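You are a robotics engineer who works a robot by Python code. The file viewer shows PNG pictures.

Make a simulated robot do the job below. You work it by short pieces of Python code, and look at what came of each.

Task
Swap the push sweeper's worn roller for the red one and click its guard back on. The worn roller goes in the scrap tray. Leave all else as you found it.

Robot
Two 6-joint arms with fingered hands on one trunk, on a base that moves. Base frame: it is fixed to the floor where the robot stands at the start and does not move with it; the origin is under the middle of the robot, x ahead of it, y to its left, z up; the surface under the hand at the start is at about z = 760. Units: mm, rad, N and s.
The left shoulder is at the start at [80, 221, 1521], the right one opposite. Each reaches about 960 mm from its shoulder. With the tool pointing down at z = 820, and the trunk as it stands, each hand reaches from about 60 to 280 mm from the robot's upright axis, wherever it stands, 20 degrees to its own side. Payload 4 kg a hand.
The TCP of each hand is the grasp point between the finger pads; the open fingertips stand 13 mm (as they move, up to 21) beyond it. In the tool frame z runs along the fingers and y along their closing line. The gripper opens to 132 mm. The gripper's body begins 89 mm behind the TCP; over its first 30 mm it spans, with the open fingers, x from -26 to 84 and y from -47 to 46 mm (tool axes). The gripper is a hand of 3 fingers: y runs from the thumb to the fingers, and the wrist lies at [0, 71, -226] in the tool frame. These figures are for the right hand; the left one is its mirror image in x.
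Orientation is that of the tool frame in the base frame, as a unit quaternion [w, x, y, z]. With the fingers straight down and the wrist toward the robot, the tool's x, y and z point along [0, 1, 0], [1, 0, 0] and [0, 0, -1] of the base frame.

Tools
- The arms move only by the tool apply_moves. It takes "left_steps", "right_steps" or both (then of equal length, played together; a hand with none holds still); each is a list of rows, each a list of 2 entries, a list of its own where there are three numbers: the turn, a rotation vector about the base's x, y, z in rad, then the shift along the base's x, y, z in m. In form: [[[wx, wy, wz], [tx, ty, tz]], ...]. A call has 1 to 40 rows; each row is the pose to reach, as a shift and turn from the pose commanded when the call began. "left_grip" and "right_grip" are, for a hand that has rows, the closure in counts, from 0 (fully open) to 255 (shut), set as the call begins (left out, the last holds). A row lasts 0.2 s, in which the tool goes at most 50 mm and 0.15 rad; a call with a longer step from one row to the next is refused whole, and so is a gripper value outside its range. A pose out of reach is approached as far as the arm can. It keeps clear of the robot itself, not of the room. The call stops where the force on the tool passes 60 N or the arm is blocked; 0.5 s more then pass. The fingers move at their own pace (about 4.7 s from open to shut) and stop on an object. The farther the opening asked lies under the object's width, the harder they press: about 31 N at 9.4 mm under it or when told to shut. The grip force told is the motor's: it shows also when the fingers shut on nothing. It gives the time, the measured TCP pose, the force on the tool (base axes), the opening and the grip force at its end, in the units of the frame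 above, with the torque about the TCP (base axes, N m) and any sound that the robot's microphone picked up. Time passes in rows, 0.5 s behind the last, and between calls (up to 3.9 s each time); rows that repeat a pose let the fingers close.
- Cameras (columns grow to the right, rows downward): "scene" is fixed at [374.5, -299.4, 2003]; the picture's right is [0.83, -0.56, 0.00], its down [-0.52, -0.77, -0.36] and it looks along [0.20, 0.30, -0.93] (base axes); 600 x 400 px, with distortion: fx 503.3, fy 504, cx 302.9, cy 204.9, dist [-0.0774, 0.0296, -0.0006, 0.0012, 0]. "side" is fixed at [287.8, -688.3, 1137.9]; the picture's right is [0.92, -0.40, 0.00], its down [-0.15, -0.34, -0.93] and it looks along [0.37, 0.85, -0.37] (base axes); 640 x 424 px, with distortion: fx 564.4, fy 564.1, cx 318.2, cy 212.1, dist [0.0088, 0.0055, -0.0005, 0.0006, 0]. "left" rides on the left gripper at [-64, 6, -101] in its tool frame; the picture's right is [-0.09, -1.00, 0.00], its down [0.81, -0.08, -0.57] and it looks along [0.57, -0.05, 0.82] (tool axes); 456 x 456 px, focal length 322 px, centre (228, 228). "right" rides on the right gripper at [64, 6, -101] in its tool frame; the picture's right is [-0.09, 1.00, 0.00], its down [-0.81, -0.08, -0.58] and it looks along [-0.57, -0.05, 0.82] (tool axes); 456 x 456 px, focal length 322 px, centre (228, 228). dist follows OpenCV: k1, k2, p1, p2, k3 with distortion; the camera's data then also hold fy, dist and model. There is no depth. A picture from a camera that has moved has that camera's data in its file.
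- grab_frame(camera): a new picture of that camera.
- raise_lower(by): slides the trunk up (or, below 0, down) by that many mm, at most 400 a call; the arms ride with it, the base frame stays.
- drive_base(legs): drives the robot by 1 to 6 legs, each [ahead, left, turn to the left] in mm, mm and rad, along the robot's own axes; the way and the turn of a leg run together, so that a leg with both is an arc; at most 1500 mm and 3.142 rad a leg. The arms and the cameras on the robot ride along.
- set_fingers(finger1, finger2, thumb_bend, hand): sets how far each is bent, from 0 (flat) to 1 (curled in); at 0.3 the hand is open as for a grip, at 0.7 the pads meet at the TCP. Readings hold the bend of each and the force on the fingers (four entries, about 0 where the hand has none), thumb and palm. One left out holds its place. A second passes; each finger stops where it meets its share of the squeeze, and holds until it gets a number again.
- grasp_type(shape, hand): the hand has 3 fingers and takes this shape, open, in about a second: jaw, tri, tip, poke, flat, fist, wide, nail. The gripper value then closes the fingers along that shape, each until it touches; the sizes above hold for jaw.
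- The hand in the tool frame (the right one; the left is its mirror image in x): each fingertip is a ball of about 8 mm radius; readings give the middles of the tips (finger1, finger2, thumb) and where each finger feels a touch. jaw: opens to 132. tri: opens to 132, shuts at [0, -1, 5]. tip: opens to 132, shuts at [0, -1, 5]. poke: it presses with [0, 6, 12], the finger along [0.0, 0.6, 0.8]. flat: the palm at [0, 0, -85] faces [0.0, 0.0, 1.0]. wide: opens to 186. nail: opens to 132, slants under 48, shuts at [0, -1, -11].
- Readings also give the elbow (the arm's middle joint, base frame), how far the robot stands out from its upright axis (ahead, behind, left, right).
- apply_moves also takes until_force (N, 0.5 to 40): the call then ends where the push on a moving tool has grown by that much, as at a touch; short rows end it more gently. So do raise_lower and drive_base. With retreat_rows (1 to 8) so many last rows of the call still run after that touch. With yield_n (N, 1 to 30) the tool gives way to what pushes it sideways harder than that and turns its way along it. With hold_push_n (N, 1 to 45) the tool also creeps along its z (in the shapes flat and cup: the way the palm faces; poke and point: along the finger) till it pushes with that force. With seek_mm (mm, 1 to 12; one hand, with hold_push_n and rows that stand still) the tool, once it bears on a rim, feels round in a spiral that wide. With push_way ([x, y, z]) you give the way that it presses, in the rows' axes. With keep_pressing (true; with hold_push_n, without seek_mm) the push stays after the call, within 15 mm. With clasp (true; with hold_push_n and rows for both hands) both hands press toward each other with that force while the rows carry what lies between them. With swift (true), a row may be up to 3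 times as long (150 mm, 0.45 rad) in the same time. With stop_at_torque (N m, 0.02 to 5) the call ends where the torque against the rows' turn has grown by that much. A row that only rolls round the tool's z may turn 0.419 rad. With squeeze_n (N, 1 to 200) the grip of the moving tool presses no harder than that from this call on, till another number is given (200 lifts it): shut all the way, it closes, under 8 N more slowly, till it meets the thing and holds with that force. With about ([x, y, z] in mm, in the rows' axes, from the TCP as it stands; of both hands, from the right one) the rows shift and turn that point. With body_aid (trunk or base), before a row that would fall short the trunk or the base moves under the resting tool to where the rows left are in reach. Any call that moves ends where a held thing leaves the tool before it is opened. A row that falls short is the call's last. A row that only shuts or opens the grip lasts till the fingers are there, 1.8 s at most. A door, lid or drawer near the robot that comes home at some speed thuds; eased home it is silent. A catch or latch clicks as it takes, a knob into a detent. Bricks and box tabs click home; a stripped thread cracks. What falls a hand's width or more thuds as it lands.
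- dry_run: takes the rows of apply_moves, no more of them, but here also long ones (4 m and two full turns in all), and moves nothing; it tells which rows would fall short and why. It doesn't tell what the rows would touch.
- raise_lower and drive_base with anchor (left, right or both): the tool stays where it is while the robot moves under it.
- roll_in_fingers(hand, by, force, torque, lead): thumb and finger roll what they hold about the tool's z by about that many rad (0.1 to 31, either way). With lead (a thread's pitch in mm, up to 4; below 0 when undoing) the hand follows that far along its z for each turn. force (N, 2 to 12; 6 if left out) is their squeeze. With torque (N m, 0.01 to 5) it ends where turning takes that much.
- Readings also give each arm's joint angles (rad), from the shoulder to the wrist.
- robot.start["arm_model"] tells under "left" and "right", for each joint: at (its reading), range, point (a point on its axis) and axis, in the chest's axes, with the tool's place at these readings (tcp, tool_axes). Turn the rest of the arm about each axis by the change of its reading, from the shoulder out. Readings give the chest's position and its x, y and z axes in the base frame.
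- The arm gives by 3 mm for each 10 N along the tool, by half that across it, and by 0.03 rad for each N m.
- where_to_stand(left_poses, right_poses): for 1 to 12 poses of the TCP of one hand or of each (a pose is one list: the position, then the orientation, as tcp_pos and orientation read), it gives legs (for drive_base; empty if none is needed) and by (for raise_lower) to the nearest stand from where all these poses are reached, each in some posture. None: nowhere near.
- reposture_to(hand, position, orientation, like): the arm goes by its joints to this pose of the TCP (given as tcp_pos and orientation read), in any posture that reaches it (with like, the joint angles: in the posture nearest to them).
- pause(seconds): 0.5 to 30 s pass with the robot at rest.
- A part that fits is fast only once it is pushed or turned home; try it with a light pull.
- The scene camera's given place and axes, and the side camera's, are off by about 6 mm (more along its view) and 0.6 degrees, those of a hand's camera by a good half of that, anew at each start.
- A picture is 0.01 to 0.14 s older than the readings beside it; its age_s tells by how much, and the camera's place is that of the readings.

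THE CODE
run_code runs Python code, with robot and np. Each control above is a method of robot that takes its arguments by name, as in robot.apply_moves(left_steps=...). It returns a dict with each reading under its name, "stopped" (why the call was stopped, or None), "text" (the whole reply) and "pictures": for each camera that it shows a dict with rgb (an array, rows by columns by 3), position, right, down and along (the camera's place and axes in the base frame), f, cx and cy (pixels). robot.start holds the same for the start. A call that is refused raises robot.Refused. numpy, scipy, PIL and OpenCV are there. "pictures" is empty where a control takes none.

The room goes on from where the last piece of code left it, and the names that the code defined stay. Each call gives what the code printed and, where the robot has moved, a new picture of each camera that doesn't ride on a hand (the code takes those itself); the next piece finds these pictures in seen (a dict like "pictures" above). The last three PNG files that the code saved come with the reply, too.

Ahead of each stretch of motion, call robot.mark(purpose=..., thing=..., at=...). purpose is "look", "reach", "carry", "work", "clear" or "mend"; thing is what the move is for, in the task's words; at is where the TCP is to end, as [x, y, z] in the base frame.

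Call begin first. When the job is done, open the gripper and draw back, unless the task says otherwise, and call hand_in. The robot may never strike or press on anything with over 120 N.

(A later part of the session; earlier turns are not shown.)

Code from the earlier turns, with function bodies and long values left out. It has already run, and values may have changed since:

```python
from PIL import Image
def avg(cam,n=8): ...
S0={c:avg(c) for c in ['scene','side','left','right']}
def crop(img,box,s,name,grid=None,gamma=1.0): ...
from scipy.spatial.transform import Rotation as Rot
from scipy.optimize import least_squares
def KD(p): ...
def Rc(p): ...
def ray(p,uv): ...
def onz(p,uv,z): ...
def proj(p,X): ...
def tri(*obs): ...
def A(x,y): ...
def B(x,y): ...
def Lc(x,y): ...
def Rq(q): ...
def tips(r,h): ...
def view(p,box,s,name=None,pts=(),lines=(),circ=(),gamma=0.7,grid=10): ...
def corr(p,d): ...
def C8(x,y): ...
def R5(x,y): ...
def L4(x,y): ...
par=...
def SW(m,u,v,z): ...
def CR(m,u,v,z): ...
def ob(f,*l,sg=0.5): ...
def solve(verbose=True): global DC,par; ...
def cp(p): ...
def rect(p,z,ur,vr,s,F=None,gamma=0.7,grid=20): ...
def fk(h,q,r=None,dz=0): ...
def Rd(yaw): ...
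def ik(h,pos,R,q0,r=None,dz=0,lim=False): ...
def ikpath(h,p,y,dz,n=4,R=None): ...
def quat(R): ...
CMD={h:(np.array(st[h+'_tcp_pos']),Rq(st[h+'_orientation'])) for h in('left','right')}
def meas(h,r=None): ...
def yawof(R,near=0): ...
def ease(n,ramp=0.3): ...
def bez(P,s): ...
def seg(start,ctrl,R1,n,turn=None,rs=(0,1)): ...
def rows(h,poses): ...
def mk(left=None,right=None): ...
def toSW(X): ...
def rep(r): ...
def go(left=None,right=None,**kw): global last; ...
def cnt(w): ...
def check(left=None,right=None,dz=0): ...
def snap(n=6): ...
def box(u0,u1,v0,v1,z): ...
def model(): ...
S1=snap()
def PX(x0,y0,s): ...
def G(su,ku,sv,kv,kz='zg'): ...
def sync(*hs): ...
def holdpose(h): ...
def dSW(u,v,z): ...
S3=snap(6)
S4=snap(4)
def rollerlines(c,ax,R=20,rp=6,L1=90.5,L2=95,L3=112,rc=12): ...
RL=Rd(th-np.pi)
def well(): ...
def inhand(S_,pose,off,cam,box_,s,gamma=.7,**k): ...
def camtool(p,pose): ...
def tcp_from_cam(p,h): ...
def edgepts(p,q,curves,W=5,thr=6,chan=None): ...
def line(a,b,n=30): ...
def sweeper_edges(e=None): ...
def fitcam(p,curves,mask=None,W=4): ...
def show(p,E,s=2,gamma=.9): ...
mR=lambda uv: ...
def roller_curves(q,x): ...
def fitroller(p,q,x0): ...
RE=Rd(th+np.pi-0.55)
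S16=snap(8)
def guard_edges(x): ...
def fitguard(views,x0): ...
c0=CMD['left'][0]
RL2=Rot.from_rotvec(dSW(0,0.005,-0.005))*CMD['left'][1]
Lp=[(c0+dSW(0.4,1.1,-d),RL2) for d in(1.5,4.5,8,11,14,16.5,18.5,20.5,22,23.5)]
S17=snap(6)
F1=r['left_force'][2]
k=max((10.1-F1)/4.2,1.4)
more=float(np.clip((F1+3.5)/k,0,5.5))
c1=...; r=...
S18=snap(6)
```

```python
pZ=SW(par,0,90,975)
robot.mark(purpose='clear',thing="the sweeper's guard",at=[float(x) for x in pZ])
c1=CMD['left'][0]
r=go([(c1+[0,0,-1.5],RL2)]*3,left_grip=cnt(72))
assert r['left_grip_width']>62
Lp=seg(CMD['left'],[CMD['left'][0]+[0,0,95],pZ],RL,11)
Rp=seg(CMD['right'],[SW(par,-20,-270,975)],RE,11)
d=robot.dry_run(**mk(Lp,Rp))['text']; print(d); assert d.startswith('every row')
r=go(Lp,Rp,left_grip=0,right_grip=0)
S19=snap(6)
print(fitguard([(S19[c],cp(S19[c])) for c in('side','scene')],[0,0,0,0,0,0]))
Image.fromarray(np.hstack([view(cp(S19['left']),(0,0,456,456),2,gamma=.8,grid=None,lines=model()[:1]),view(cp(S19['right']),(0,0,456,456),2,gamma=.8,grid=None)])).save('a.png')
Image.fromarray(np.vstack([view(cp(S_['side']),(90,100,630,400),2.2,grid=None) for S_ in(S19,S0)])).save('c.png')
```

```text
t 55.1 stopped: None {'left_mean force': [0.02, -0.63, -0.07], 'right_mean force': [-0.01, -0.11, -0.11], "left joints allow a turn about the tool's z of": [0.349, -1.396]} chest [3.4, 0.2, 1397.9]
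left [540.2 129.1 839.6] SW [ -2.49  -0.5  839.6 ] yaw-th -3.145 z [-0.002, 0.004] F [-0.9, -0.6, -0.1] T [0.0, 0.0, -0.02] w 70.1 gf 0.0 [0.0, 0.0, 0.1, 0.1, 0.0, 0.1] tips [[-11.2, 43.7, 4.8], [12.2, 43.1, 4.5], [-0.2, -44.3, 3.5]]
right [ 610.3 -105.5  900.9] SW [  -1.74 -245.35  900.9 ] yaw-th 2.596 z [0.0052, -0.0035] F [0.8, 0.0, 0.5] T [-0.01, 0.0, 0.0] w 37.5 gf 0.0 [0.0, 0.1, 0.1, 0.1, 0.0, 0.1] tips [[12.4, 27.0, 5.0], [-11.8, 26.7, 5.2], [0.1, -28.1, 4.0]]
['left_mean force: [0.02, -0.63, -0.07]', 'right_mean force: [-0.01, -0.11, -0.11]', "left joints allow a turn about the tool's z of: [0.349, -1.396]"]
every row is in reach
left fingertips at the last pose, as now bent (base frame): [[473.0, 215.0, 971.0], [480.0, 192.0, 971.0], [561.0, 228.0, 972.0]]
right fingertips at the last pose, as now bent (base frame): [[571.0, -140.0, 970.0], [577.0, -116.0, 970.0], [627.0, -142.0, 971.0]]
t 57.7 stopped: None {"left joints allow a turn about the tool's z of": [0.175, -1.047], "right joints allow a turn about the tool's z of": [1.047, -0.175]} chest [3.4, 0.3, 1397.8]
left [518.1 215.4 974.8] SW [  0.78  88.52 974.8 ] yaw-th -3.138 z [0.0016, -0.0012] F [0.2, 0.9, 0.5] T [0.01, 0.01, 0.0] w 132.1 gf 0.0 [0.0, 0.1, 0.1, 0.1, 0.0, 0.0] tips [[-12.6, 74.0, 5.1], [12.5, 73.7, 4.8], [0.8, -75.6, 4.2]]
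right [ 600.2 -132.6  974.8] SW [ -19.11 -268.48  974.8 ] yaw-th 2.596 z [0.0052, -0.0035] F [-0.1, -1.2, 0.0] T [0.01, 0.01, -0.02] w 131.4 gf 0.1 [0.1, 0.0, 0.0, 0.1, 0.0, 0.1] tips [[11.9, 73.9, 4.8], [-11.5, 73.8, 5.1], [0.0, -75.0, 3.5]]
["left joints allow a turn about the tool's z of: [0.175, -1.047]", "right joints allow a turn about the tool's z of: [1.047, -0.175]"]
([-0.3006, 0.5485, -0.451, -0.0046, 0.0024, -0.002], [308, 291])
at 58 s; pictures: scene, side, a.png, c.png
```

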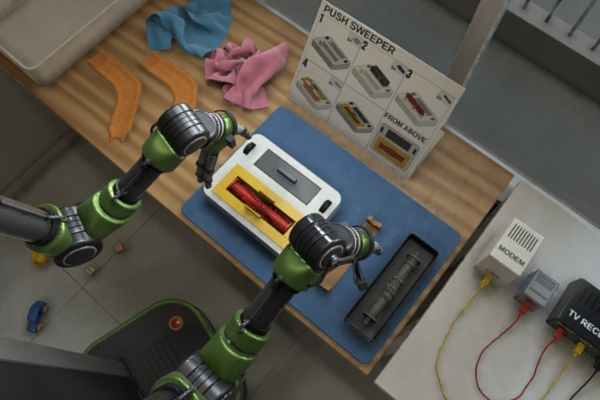

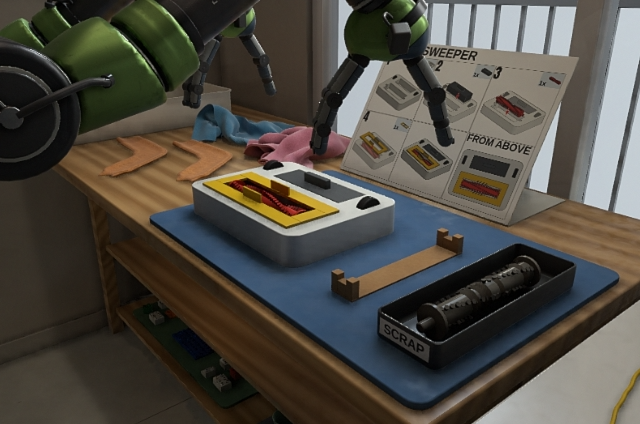

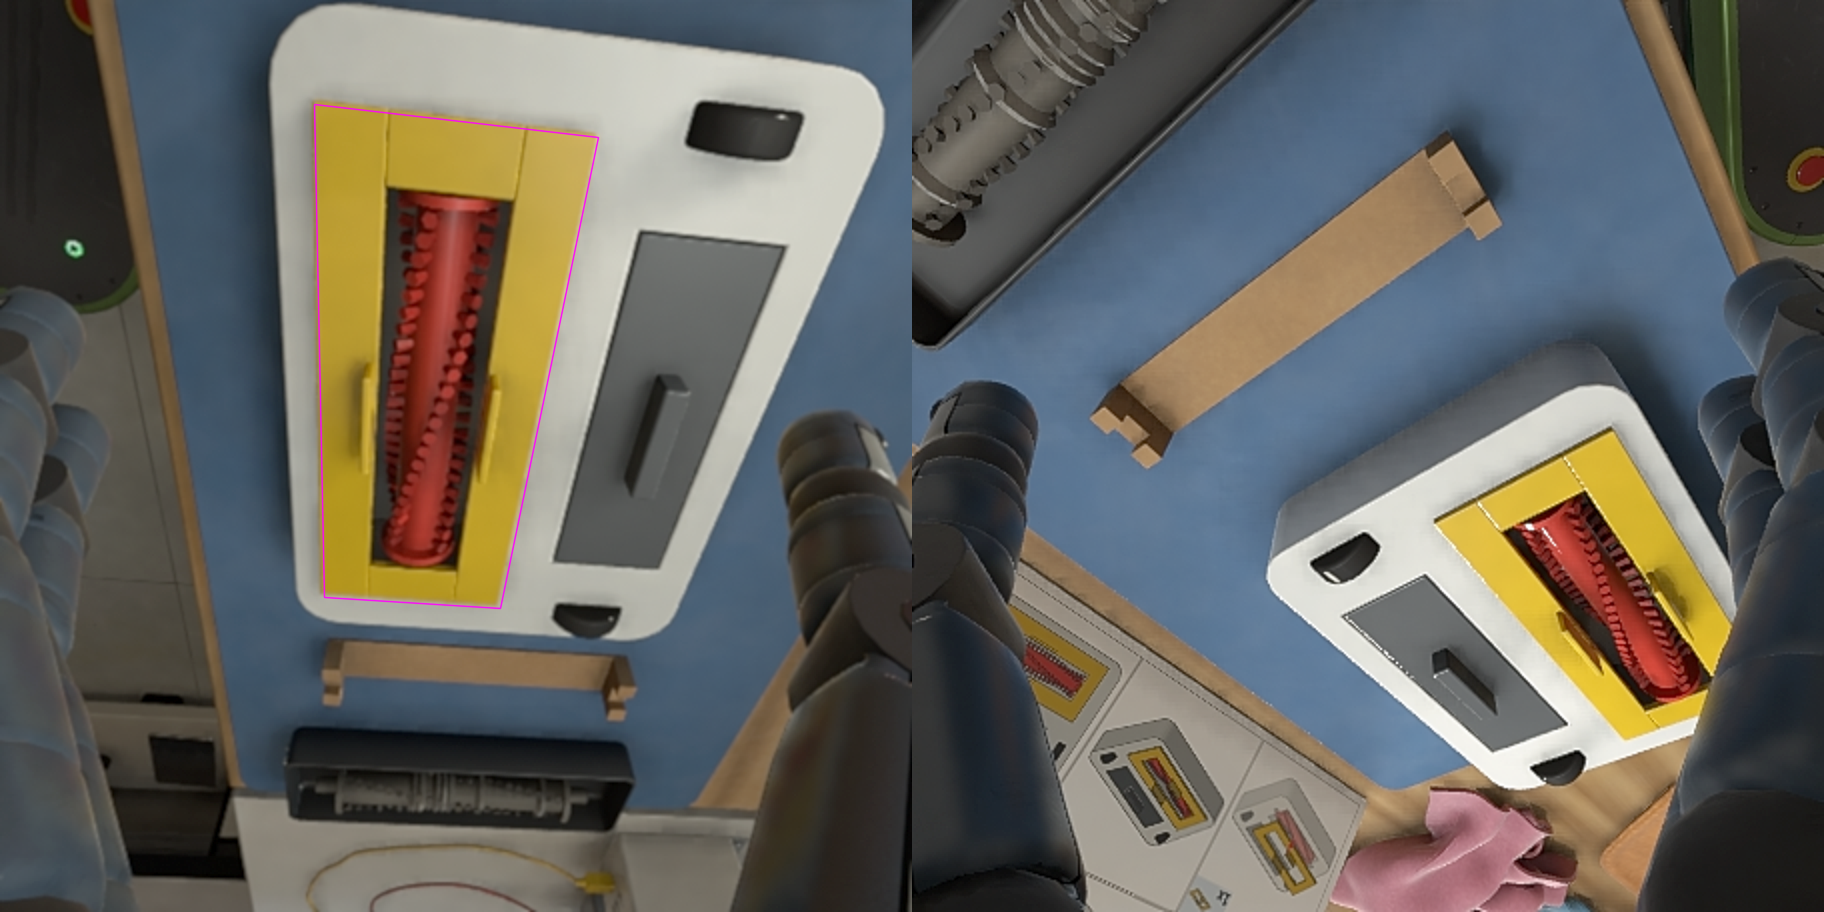

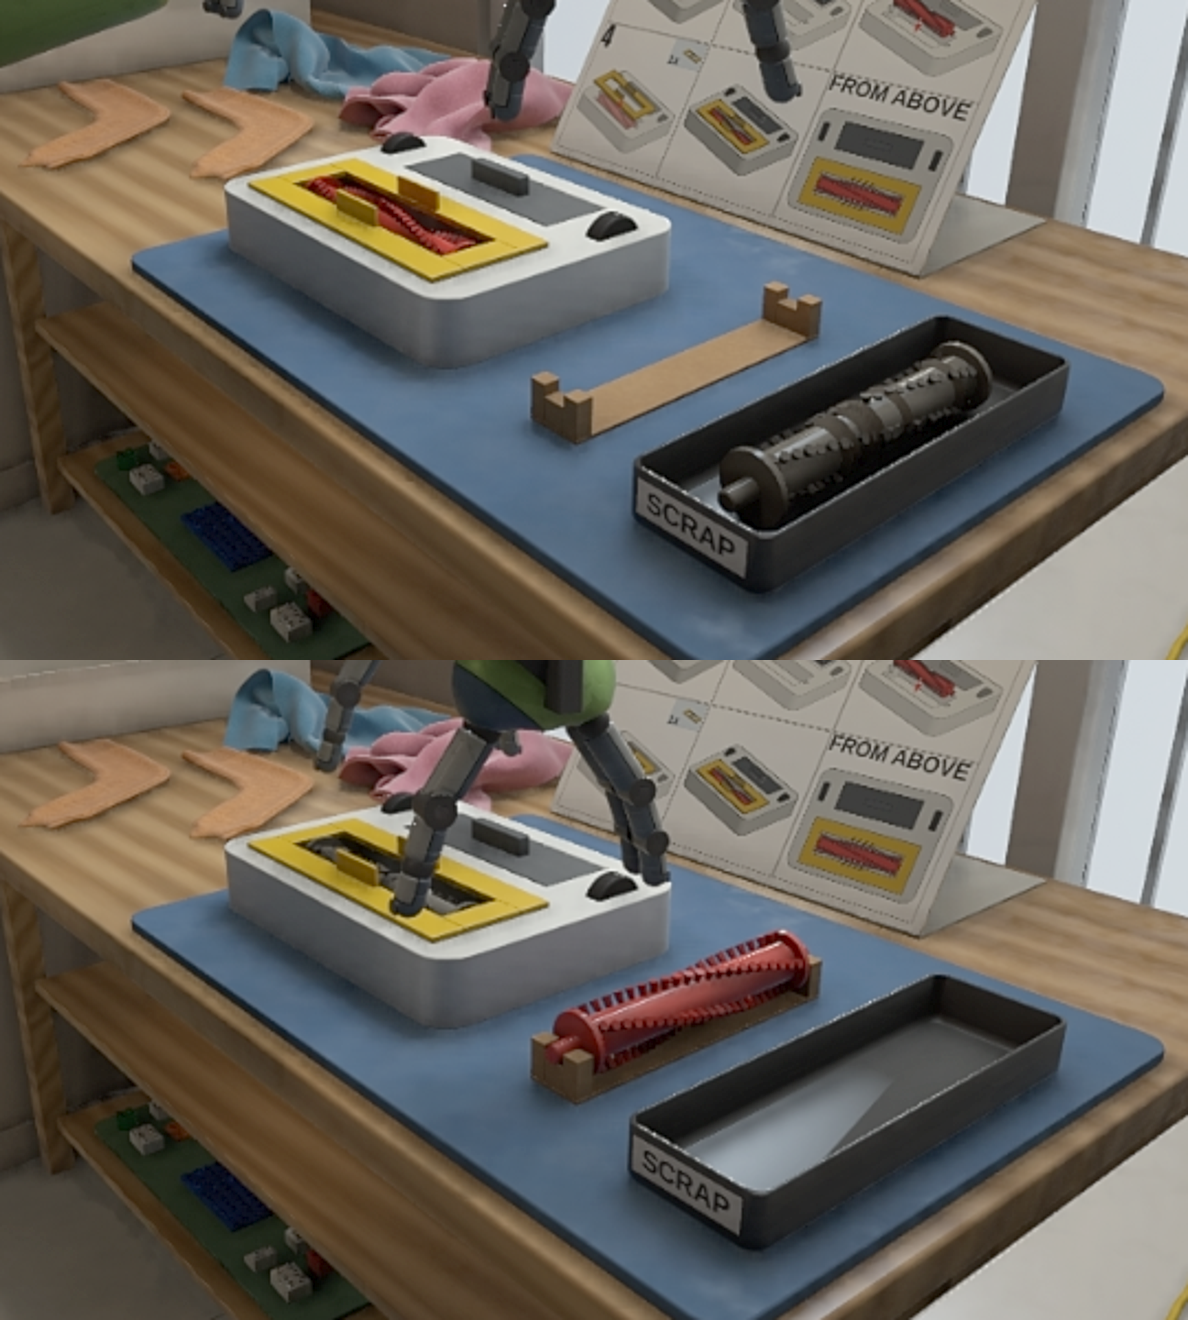

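Request:
hand_in()

```text
Handed in.
```

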